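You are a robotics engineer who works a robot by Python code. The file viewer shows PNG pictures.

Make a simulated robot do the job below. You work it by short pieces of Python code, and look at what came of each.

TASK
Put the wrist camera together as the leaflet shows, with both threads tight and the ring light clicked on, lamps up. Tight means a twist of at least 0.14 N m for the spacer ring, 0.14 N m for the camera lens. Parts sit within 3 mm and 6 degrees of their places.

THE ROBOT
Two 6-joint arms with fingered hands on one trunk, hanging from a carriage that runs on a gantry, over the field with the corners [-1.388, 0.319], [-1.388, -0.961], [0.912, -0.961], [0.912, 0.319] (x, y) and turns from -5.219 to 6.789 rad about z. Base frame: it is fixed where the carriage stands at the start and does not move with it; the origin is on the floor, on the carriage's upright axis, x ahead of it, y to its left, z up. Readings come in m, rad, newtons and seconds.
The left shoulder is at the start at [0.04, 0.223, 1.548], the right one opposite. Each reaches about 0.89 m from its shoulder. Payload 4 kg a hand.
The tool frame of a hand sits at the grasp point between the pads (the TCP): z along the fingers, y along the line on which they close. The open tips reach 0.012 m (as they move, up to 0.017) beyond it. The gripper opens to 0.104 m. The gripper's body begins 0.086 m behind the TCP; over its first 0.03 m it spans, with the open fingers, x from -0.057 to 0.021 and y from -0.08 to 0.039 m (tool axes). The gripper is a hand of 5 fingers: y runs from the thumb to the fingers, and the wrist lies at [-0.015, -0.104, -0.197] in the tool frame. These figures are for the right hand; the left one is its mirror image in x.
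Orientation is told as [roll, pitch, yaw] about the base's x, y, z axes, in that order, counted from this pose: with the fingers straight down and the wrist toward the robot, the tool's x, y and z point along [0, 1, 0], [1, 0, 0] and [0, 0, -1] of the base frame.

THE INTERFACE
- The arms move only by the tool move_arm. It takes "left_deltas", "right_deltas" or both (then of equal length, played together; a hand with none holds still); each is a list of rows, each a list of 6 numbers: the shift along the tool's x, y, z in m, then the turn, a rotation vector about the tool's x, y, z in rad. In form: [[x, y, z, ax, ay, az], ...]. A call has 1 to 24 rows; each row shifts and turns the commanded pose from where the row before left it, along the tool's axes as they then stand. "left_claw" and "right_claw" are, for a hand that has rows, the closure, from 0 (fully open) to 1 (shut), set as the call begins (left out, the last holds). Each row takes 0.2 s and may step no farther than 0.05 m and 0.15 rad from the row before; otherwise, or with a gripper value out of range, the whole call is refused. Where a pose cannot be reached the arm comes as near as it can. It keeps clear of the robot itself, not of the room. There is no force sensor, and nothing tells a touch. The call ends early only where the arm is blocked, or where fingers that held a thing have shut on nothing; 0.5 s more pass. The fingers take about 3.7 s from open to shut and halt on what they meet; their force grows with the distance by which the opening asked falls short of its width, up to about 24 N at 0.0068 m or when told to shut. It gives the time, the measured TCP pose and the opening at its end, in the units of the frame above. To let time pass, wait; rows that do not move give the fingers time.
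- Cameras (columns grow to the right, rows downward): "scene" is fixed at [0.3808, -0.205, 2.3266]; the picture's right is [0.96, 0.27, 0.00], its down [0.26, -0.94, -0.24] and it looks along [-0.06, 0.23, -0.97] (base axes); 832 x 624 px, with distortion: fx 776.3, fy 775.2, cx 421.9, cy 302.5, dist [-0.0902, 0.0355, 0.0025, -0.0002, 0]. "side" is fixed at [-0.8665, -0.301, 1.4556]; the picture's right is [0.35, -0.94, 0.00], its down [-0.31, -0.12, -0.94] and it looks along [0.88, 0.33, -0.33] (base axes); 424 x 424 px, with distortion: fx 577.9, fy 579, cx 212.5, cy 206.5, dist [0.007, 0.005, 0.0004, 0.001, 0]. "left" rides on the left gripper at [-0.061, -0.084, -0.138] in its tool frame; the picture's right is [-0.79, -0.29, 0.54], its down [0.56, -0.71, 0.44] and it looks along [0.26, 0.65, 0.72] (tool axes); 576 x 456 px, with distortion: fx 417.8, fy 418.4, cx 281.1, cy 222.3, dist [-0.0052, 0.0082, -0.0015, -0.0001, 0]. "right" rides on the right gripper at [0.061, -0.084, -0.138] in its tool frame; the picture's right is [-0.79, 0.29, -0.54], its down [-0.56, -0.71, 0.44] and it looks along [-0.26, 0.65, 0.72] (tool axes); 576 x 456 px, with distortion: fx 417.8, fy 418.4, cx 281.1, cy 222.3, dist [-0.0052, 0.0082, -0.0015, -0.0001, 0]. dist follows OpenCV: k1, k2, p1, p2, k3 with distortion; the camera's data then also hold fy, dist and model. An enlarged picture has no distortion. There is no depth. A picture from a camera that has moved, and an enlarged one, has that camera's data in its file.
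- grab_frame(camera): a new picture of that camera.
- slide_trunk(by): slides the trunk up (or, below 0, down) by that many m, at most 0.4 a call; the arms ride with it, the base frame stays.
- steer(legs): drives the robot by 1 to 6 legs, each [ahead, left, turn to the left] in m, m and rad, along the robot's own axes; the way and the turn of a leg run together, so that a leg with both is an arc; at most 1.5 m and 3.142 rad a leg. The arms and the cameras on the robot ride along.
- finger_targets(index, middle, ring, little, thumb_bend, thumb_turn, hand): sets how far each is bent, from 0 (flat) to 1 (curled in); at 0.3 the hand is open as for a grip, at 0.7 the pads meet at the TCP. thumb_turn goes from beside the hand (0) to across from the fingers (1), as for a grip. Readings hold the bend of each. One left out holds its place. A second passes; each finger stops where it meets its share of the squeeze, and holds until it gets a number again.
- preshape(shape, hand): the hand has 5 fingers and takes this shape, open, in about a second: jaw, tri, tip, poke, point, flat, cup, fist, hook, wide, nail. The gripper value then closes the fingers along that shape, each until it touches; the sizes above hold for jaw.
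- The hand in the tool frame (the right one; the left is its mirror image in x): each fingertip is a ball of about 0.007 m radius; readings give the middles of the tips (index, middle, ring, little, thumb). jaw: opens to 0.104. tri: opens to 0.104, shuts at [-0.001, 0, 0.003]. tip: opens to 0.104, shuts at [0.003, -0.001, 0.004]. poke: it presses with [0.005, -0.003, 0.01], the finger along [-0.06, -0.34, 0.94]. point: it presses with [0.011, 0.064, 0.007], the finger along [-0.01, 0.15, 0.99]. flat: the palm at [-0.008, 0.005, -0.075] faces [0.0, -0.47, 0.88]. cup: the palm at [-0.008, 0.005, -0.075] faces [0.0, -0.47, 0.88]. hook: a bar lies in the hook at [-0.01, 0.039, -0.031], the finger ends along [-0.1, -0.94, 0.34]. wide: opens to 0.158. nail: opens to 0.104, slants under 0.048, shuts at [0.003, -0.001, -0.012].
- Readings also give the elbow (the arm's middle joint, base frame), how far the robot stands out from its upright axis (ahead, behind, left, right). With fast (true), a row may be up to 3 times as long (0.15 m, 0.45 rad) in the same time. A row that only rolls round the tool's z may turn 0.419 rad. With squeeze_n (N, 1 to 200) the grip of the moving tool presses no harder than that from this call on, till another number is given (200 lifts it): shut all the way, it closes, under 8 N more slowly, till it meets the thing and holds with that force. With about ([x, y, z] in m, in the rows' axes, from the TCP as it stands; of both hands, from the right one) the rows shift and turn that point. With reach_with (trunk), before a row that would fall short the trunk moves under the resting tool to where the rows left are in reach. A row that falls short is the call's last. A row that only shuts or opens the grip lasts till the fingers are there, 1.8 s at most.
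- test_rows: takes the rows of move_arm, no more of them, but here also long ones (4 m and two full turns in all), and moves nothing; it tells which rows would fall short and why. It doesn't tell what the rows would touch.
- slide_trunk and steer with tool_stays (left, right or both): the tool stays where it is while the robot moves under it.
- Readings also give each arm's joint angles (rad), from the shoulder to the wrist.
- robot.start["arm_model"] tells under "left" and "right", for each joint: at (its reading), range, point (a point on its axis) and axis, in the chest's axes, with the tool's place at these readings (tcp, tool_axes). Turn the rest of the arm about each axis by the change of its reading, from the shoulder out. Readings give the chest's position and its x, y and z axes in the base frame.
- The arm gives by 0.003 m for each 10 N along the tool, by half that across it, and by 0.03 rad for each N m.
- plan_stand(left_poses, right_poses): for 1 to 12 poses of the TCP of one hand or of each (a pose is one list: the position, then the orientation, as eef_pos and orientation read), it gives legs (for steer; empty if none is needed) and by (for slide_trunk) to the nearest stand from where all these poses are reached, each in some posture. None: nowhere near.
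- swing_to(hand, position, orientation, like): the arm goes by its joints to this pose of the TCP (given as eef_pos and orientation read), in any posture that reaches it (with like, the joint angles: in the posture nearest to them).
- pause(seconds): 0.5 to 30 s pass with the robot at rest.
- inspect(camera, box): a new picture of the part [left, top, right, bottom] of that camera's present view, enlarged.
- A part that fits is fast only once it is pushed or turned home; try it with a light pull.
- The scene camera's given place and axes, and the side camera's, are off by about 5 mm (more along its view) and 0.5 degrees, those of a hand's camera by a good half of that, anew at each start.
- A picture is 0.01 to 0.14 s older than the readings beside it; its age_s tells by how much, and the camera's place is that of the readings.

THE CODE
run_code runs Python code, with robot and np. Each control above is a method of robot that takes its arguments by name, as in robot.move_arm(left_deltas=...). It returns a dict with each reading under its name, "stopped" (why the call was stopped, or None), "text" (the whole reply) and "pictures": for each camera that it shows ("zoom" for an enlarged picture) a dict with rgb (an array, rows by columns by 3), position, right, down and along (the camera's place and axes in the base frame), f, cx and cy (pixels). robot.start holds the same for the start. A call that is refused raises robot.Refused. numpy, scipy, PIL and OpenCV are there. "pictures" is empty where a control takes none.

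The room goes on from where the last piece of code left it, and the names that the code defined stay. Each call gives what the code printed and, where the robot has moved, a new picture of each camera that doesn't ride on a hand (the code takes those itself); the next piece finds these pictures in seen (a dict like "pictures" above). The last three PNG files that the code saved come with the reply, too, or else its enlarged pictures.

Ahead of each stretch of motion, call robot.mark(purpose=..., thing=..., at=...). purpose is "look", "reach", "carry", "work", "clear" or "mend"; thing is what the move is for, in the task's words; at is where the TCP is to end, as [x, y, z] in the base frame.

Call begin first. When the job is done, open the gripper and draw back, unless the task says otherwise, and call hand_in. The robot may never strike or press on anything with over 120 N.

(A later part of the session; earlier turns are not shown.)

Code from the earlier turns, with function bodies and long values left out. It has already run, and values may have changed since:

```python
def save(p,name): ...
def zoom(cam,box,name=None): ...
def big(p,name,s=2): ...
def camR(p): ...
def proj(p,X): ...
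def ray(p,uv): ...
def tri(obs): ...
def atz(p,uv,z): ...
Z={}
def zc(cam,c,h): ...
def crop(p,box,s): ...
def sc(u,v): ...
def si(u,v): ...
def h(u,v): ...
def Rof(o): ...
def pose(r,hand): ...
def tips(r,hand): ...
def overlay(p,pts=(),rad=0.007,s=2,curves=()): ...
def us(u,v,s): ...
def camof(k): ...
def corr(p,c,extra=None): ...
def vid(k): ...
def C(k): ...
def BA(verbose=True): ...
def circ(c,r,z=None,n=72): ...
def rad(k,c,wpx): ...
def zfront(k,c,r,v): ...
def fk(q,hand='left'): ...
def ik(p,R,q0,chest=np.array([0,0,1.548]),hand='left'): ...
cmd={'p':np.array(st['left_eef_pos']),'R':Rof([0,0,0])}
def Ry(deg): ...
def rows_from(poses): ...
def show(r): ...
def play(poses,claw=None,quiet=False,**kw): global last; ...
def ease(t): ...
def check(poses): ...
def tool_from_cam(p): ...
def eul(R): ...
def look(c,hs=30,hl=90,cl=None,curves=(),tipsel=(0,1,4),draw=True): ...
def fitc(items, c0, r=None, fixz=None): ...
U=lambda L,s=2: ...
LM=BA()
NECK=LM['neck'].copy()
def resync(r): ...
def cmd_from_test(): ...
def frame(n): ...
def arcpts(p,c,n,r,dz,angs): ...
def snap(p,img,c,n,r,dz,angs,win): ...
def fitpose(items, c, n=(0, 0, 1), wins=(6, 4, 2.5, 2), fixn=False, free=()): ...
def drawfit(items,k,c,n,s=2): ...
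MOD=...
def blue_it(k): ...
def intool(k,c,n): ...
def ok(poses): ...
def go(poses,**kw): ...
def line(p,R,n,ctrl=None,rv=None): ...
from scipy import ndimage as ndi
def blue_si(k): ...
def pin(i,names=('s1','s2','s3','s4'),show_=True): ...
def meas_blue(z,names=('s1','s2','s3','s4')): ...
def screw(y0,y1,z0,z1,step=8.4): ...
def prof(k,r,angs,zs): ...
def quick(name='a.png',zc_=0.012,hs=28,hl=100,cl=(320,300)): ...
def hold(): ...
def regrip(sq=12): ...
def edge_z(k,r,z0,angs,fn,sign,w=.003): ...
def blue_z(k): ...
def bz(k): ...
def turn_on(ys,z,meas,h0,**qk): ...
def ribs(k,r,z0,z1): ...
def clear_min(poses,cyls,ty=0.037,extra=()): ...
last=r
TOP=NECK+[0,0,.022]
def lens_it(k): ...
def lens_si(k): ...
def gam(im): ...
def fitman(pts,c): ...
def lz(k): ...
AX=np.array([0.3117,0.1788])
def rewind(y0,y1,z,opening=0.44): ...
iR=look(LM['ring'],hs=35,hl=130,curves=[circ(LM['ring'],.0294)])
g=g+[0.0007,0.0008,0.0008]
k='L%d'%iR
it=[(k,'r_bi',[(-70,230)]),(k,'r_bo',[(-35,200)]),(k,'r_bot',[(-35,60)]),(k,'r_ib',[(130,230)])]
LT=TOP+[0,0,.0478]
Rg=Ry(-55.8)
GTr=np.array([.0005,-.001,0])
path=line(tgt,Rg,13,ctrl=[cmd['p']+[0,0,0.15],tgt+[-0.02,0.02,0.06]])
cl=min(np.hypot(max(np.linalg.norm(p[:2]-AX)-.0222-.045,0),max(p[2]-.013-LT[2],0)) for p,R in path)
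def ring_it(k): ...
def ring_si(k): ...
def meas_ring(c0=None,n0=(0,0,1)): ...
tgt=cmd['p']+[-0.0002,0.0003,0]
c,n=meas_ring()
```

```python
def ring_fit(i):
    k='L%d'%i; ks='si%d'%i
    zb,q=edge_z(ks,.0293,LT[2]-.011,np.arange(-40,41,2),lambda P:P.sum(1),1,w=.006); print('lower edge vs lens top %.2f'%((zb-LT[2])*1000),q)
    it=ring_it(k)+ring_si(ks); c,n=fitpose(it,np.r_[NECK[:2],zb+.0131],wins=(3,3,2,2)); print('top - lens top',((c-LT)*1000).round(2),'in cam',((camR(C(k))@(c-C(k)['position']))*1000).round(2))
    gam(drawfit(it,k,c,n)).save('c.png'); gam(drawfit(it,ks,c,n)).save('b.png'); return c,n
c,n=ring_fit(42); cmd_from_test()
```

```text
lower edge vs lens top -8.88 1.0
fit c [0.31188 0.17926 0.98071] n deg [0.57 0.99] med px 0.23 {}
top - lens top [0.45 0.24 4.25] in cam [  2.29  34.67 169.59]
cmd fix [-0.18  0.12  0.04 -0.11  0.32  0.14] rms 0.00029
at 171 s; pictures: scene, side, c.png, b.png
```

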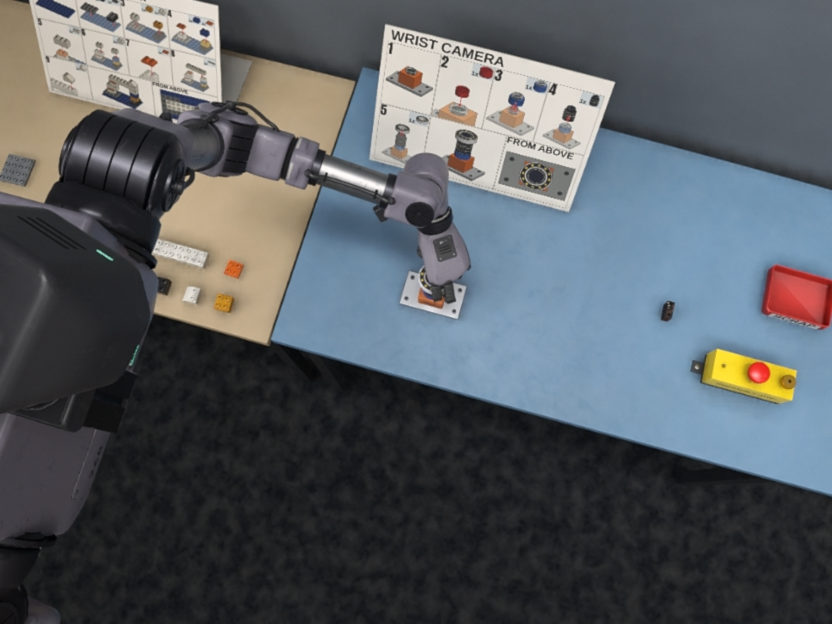

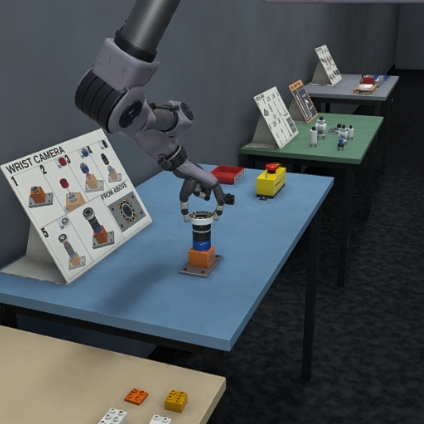

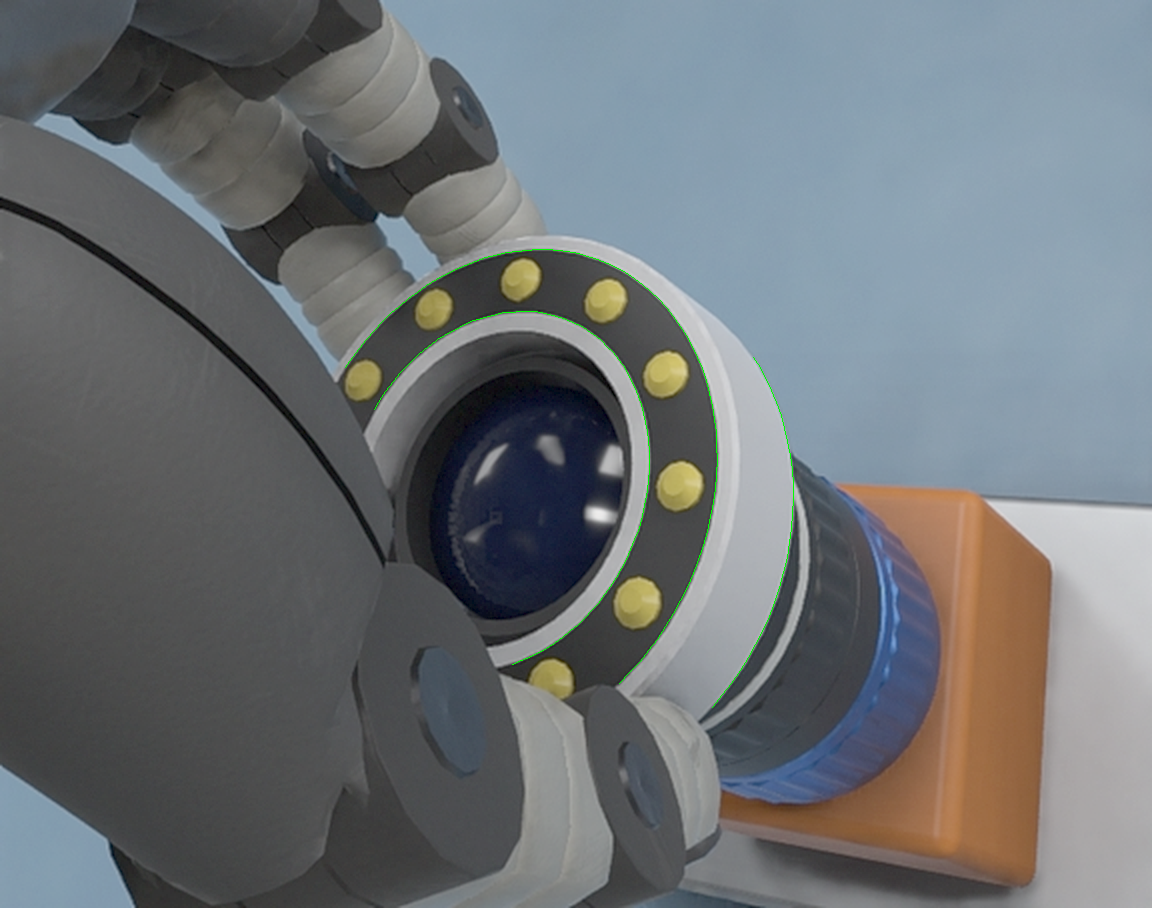

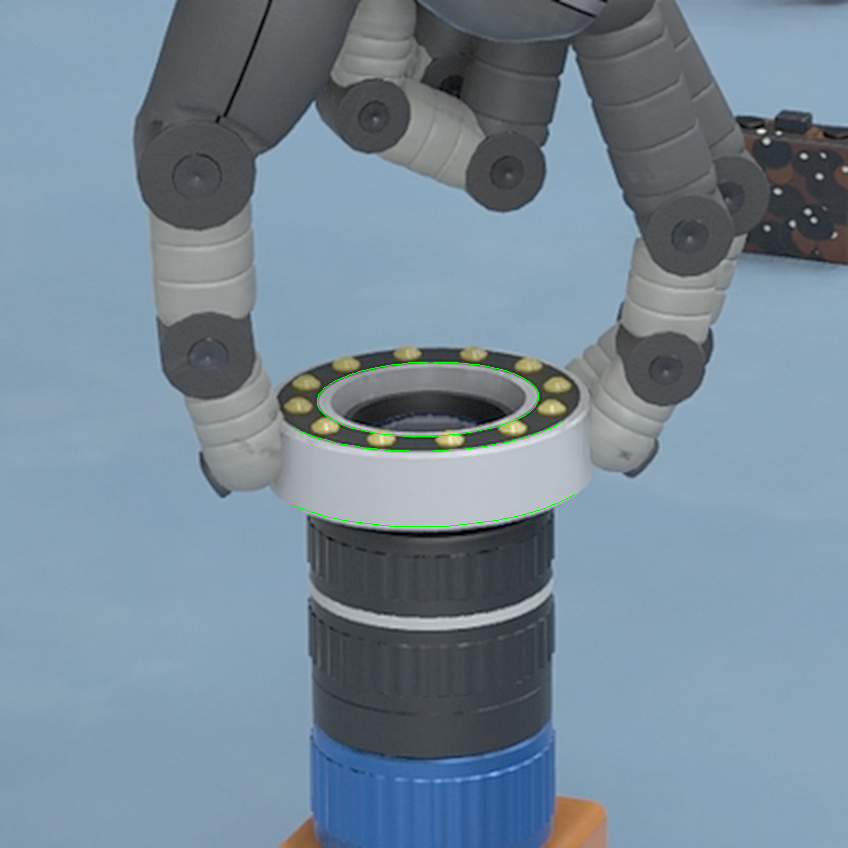

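```python
robot.mark(purpose='work',thing='ring light',at=[0.312,0.178,0.974])
tgt=cmd['p']+[0,0,-0.005]
r=go(line(tgt,cmd['R'],5),claw=1.0,squeeze_n=24)
def ring_look():
    i=look(LT,hs=32,hl=120,cl=(310,300),tipsel=()); pin(i,('s1','s2'),show_=False); import os; os.remove('a.png'); return ring_fit(i)
c,n=ring_look()
```

```text
t 172.5 stopped None pos [0.3122, 0.1771, 0.9746] ori [0.002, 0.001, -0.975] w 0.0463 
 bend [0.52, 0.52, 1.0, 1.0, 0.56, 1.0] tips [[-0.0082, 0.0313, 0.0031], [0.0103, 0.0307, 0.003], [0.0275, -0.004, -0.0659], [0.0433, -0.0073, -0.0699], [0.0, -0.0346, 0.0032]] 
 q [-0.202, 0.527, 0.0, 1.548, 1.147, -1.049, -1.223] chest [-0.029, -0.1949, 1.598] cmd [0.3115 0.1781 0.9692] [-0.     0.    -0.974]
look 43
s1 [-1.4  0.4  0. ] 0.76
s2 [-1.4  0.4  0. ] 0.86
view [-1.09 -0.33  0.65  0.17 -0.34  0.09] [-0.  -0.2 -0.   0.2]
lower edge vs lens top -13.12 1.0
fit c [0.31238 0.1787  0.97674] n deg [-0.02  0.38] med px 0.24 {}
top - lens top [ 0.96 -0.33  0.28] in cam [  1.97  34.59 170.83]
at 172 s; pictures: scene, side, c.png, b.png
```

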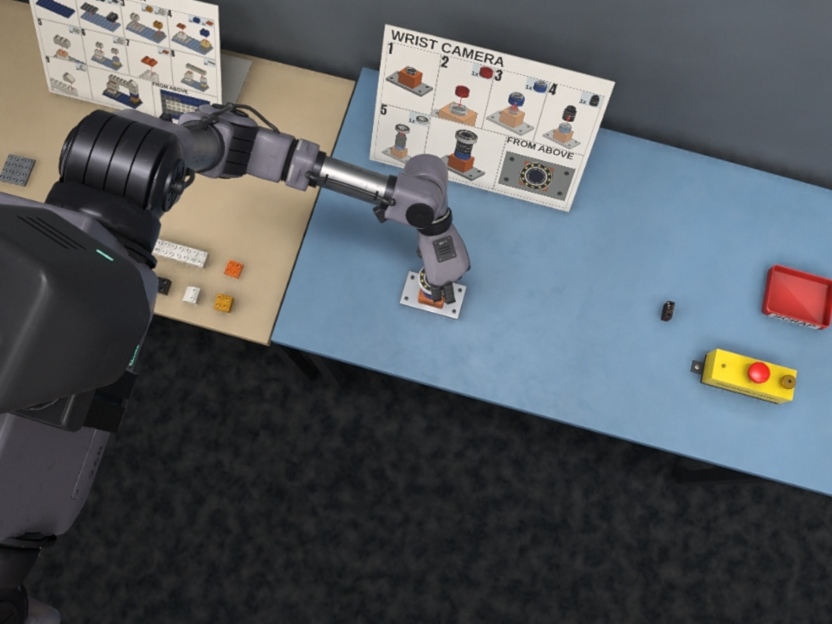

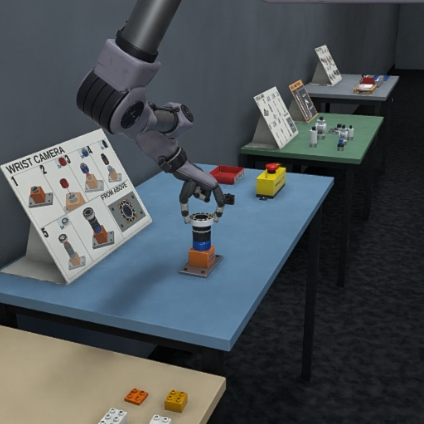

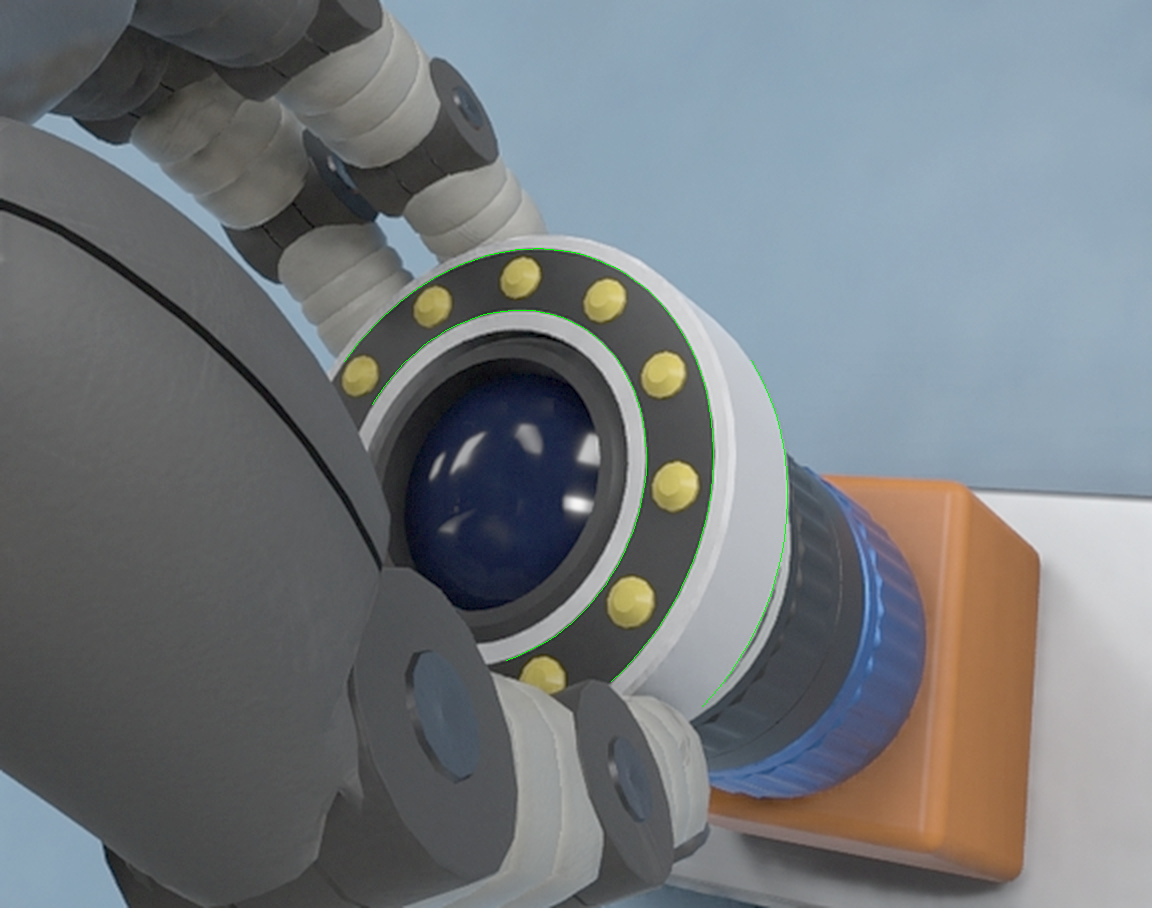

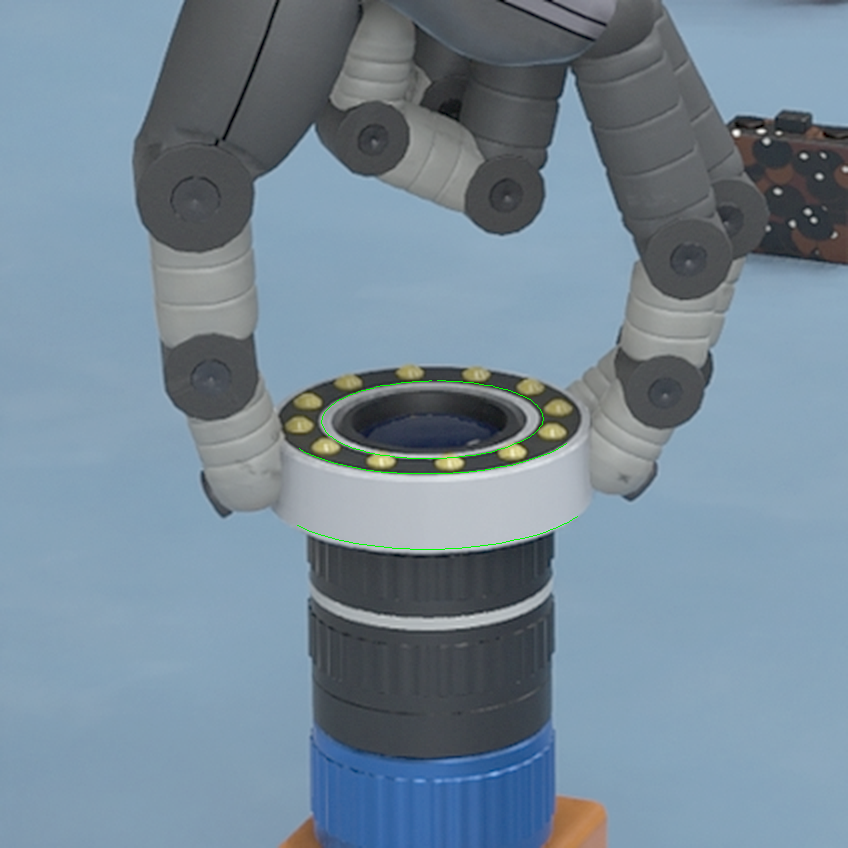

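```python
tgt=cmd['p']+[0,0,-0.003]
r=go(line(tgt,cmd['R'],3))
c,n=ring_look()
```

```text
t 173.2 stopped None pos [0.3124, 0.1781, 0.975] ori [0.002, 0.001, -0.975] w 0.0467 
 bend [0.52, 0.52, 1.0, 1.0, 0.56, 1.0] tips [[-0.0075, 0.0301, 0.0046], [0.0096, 0.0301, 0.0028], [0.0275, -0.004, -0.0659], [0.0433, -0.0073, -0.0699], [0.0, -0.0346, 0.0032]] 
 q [-0.199, 0.524, 0.0, 1.545, 1.145, -1.049, -1.227] chest [-0.0298, -0.1937, 1.5969] cmd [0.3115 0.1781 0.9662] [-0.     0.    -0.974]
look 44
s1 [-1.2 -0.7  0. ] 0.76
s2 [-1.2 -0.6  0. ] 0.86
view [-1.24  0.48 -0.   -0.08 -0.23  0.12] [-0.   0.1 -0.  -0.1]
lower edge vs lens top -13.15 1.0
fit c [0.31213 0.17905 0.97668] n deg [0.2  0.02] med px 0.21 {}
top - lens top [0.7  0.02 0.22] in cam [  1.73  34.22 169.67]
at 173 s; pictures: scene, side, c.png, b.png
```

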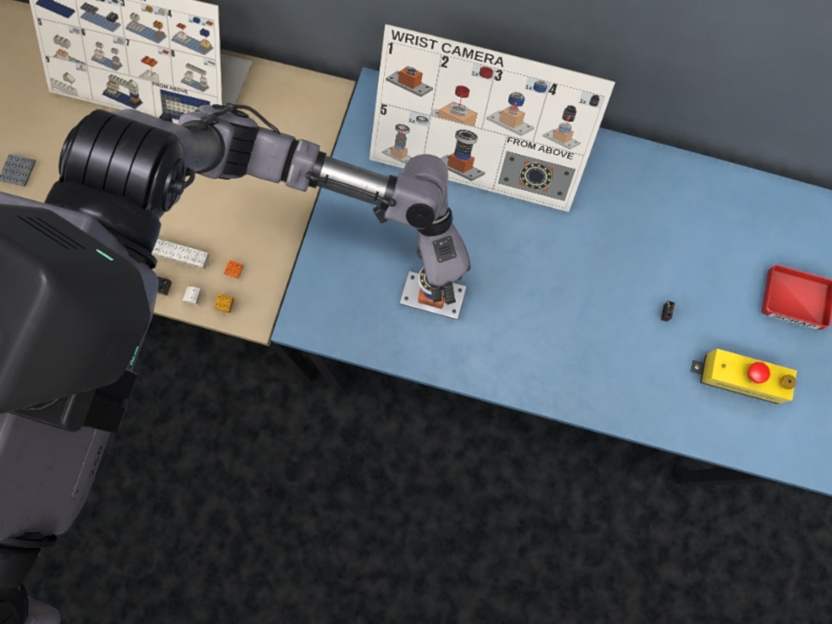

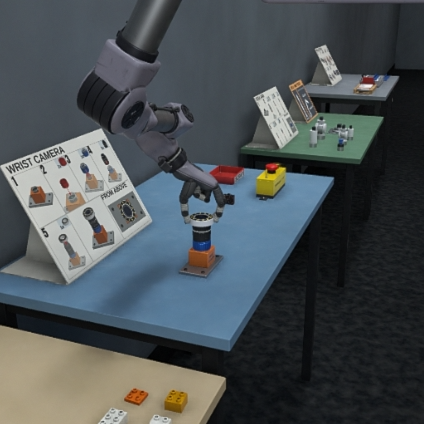

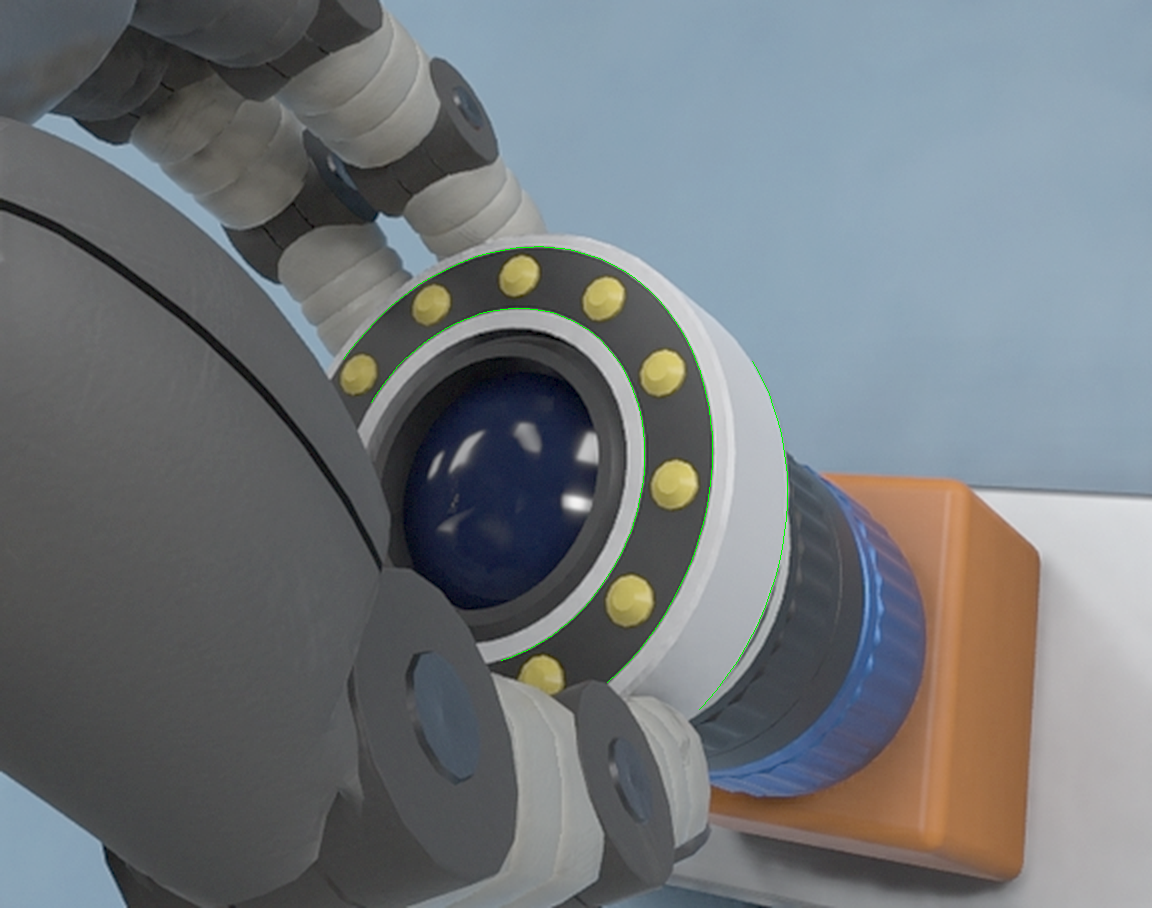

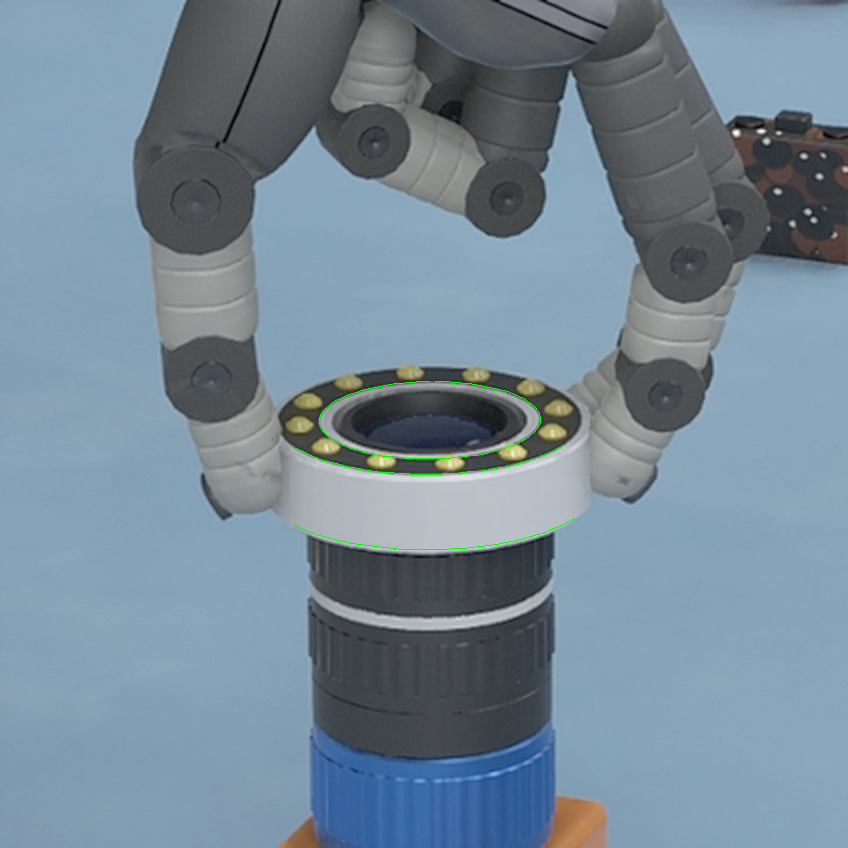

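```python
cmd_from_test()
tgt=cmd['p'].copy(); tgt[2]=0.9778
r=go(line(tgt,cmd['R'],5))
c,n=ring_look()
```

```text
cmd fix [-0.09 -0.08  0.    0.11 -0.44 -0.06] rms 0.00029
t 174.5 stopped None pos [0.312, 0.1772, 0.9765] ori [0.001, 0.002, -0.971] w 0.0451 
 bend [0.52, 0.52, 1.0, 1.0, 0.57, 1.0] tips [[-0.0087, 0.0315, 0.0041], [0.0101, 0.0311, 0.0042], [0.0275, -0.004, -0.0659], [0.0433, -0.0073, -0.0699], [0.0, -0.0346, 0.0032]] 
 q [-0.208, 0.534, 0.0, 1.559, 1.152, -1.047, -1.215] chest [-0.0309, -0.1954, 1.5976] cmd [0.3114 0.178  0.9778] [ 0.    -0.    -0.974]
look 45
s1 [-0.8  0.6  0. ] 0.75
s2 [-0.8  0.6  0. ] 0.86
view [-0.57 -0.52  0.47  0.17 -0.21  0.02] [-0.  -0.1 -0.   0.1]
lower edge vs lens top -13.20 1.0
fit c [0.31182 0.1788  0.97686] n deg [-0.08  0.07] med px 0.23 {}
top - lens top [ 0.4  -0.22  0.4 ] in cam [  2.37  35.2  171.81]
at 175 s; pictures: scene, side, c.png, b.png
```

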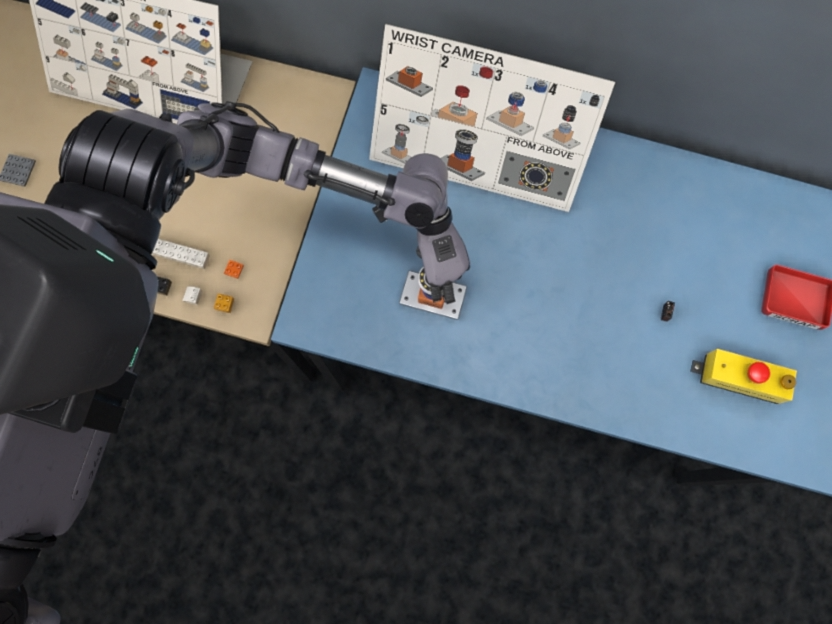

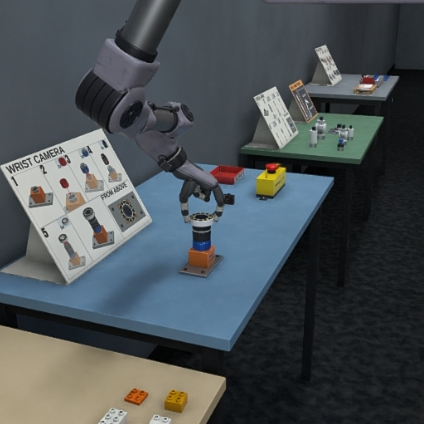

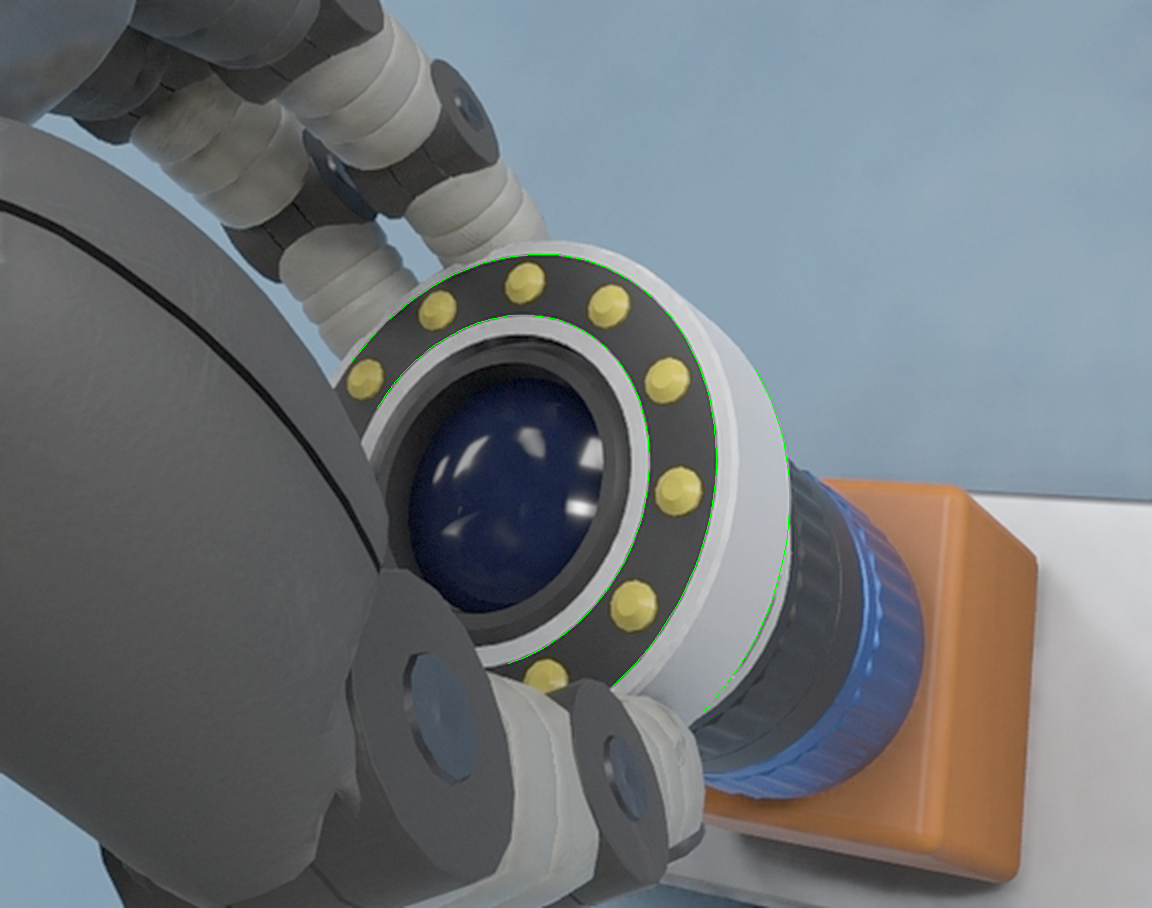

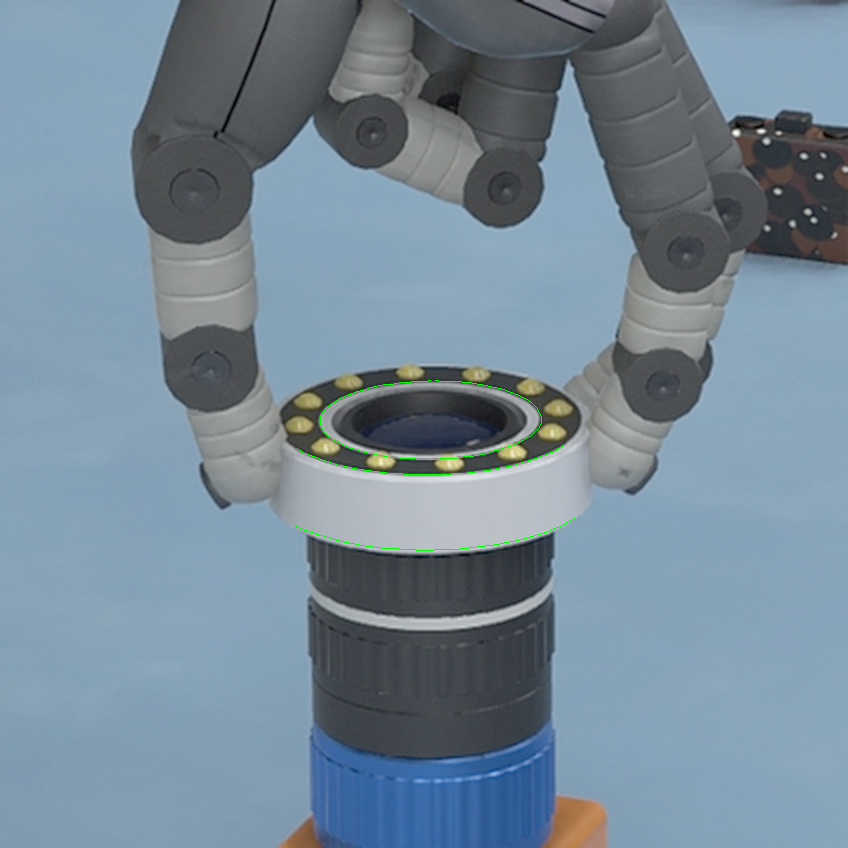

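```python
tgt=cmd['p']+[0,0,0.0015]
r=go(line(tgt,cmd['R'],2))
c,n=ring_look()
```

```text
t 175.0 stopped None pos [0.3119, 0.1771, 0.9769] ori [0.001, 0.002, -0.971] w 0.0452 
 bend [0.52, 0.52, 1.0, 1.0, 0.57, 1.0] tips [[-0.0087, 0.0315, 0.0041], [0.0101, 0.0311, 0.0042], [0.0275, -0.004, -0.0659], [0.0433, -0.0073, -0.0699], [0.0, -0.0346, 0.0032]] 
 q [-0.209, 0.536, 0.0, 1.56, 1.152, -1.047, -1.213] chest [-0.031, -0.1954, 1.5977] cmd [0.3114 0.178  0.9793] [ 0.    -0.    -0.974]
look 46
s1 [-0.8  0.7  0. ] 0.75
s2 [-0.7  0.8  0. ] 0.86
view [-0.65 -0.76  0.22  0.32 -0.01  0.29] [-0.3 -0.   0.3  0. ]
lower edge vs lens top -12.98 1.0
fit c [0.31186 0.17871 0.97706] n deg [-0.07  0.38] med px 0.23 {}
top - lens top [ 0.44 -0.31  0.6 ] in cam [  2.47  35.58 172.27]
at 175 s; pictures: scene, side, c.png, b.png
```

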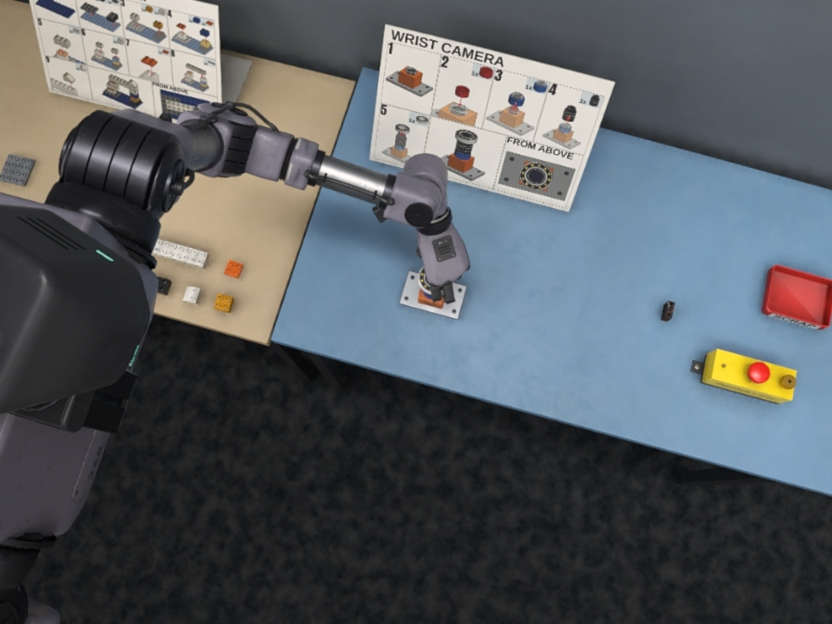

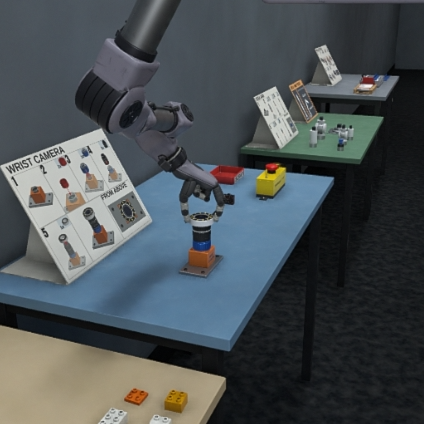

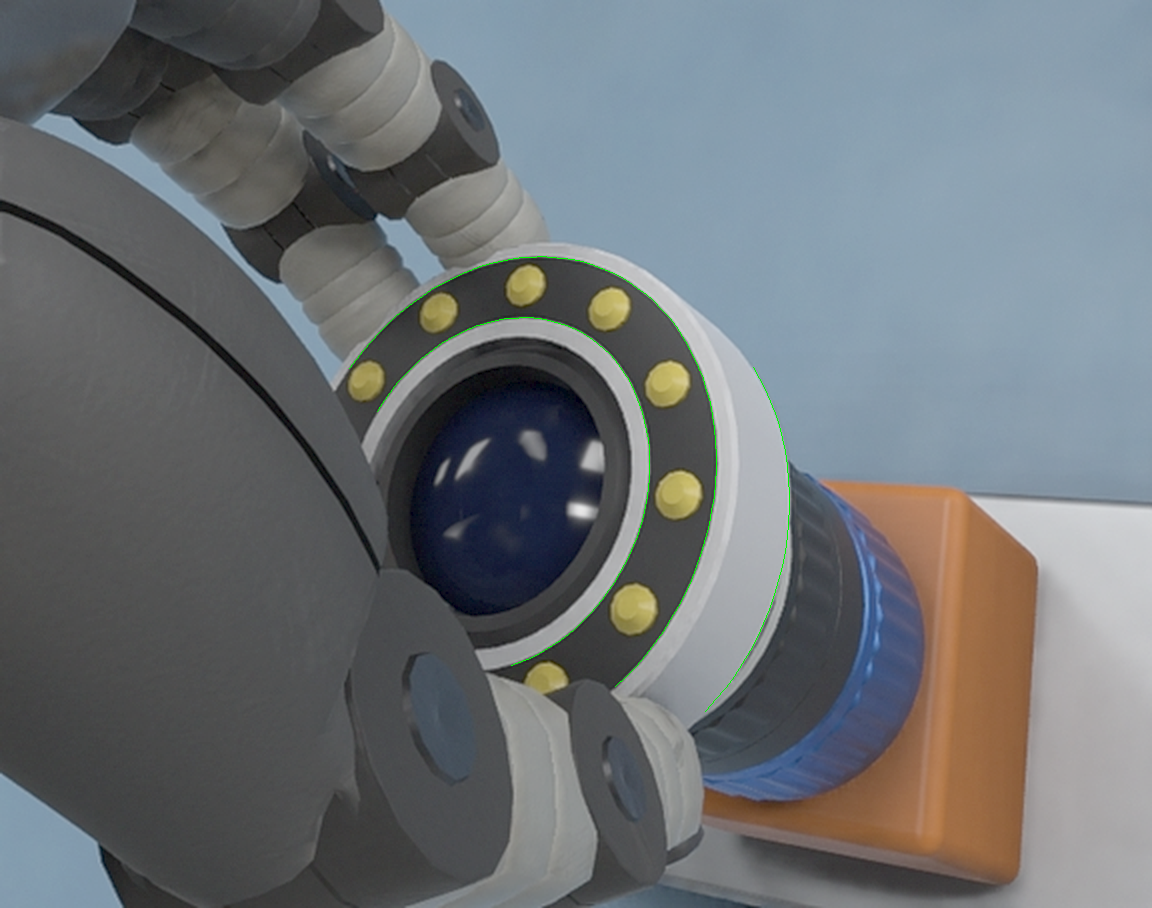

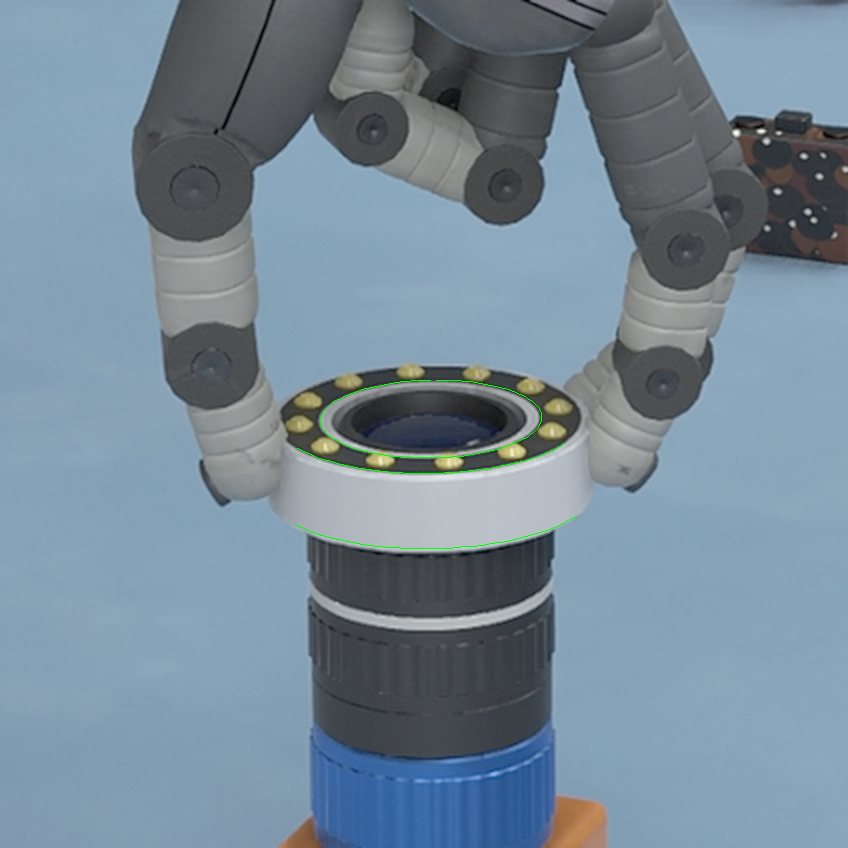

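```python
tgt=cmd['p'].copy(); tgt[2]=0.9735
r=go(line(tgt,cmd['R'],2),quiet=True)
end=np.array([0.21,0.20,1.09])
robot.mark(purpose='clear',thing='ring light',at=end.tolist())
play(hold(),claw=0.25); cmd_from_test()
path=line(end,cmd['R'],9,ctrl=[cmd['p']+[0,0,0.07],cmd['p']+[-0.01,0,0.10]])
cl=clear_min(path,[(AX,.0295,.979)],ty=.045); print('clear',cl); assert cl>.004 and last['left_grip_width']>.07
r=go(path,claw=0.0)
Z['scF']=zc('scene',(434,286),45); Z['siF']=zc('side',(202,243),38); save(Z['scF'],'a.png'); big(Z['siF'],'b.png')
zoom('scene',[415,120,585,215],'c.png')
print('ring edge',(edge_z('siF',.0293,LT[2]-.011,np.arange(-40,41,2),lambda P:P.sum(1),1,w=.006)[0]-LT[2])*1000,'lens',lz('siF'),'spacer',bz('siF'))
im=Z['scF']['rgb'].astype(int); m=(im[...,1]-im[...,2]>60)&(abs(im[...,0]-im[...,1])<40); lab,nn=ndi.label(m)
L=np.array([atz(C('scF'),ndi.center_of_mass(lab==j)[::-1],LT[2]+.001) for j in range(1,nn+1) if (lab==j).sum()>80]); cc=L.mean(0)
print(len(L),'lamps; centre off axis mm',((cc-LT)[:2]*1000).round(2),'angle mod 30',((np.degrees(np.arctan2(*(L-cc)[:,1::-1].T))+15)%30-15).mean().round(1))
```

```text
t 177.2 stopped None pos [0.3117, 0.178, 0.9743] ori [0.001, 0.001, -0.972] w 0.0787 
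 bend [0.4, 0.4, 0.95, 0.97, 0.4, 0.99] tips [[-0.0093, 0.0459, 0.0046], [0.0101, 0.0464, 0.0035], [0.0256, -0.0071, -0.0556], [0.0424, -0.0087, -0.0631], [0.0004, -0.0481, 0.0033]] 
 q [-0.202, 0.529, 0.0, 1.548, 1.152, -1.049, -1.225] chest [-0.0309, -0.1952, 1.5978] cmd [0.3114 0.178  0.9735] [ 0.    -0.    -0.974]
cmd fix [-0.06 -0.03 -0.01  0.13  0.32 -0.36] rms 0.00027
clear 0.0073782314775492925
t 179.5 stopped None pos [0.2085, 0.2002, 1.0914] ori [0.002, 0.001, -0.972] w 0.1022 
 bend [0.31, 0.3, 0.95, 0.96, 0.3, 0.98] tips [[-0.0103, 0.0576, 0.0031], [0.0103, 0.0585, 0.0045], [0.0256, -0.0071, -0.0556], [0.0422, -0.0093, -0.0624], [-0.0006, -0.0587, 0.0022]] 
 q [-1.012, 1.421, 0.0, 2.1, 1.461, -0.211, -0.81] chest [-0.0309, -0.1953, 1.5977] cmd [0.21 0.2  1.09] [-0.     0.    -0.974]
   band/bottom [-7.85 -7.36 -7.54] 1.0 1.0 0.8
ring edge -12.853658536581158 lens -7.608521126757751 spacer -7.807213114752409
12 lamps; centre off axis mm [0.04 0.03] angle mod 30 0.2
at 179 s; pictures: scene, side, a.png, b.png, c.png
```

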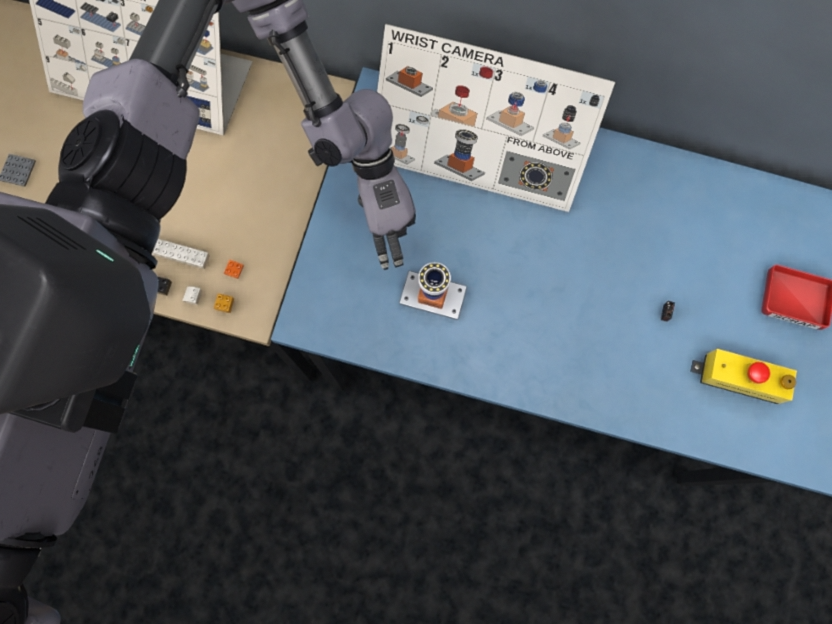

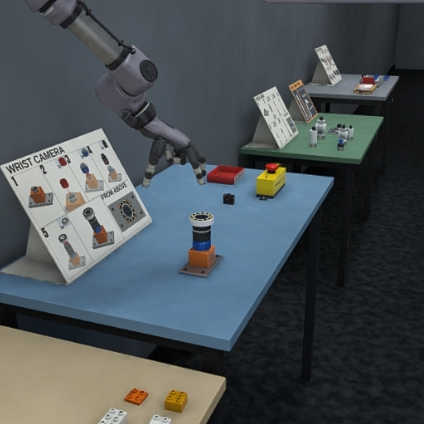

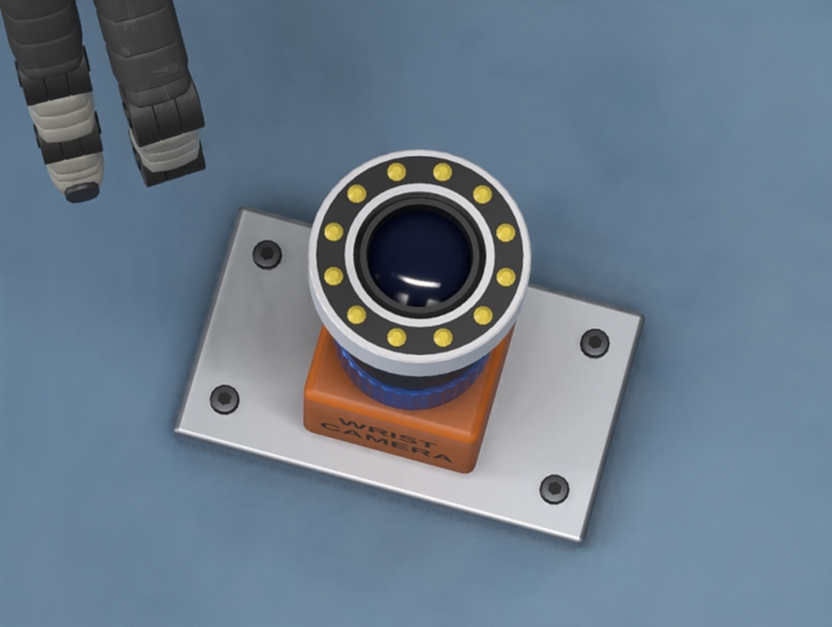

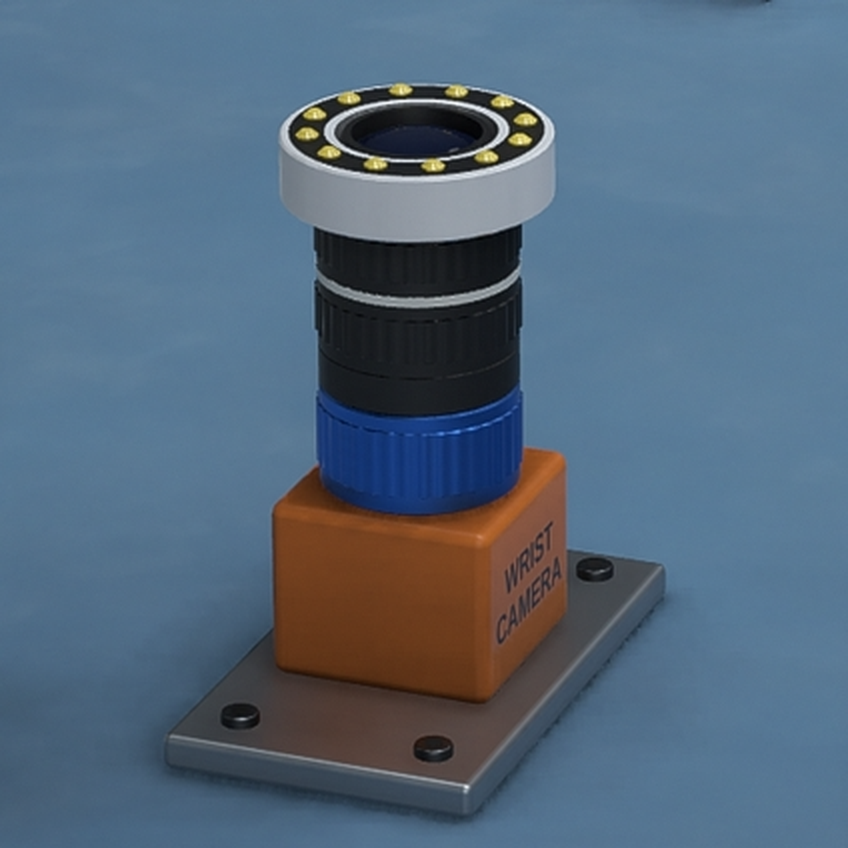

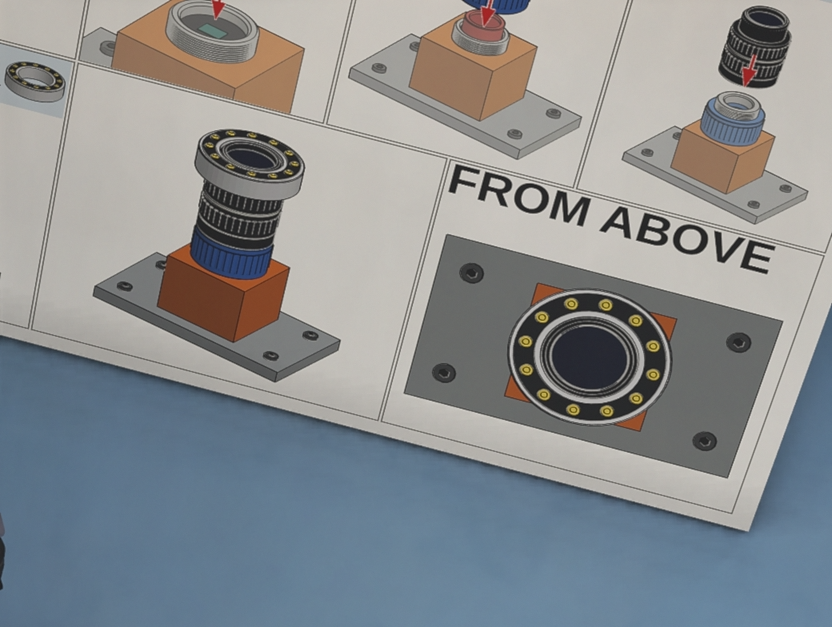

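Request:
hand_in()

```text
Handed in.
```

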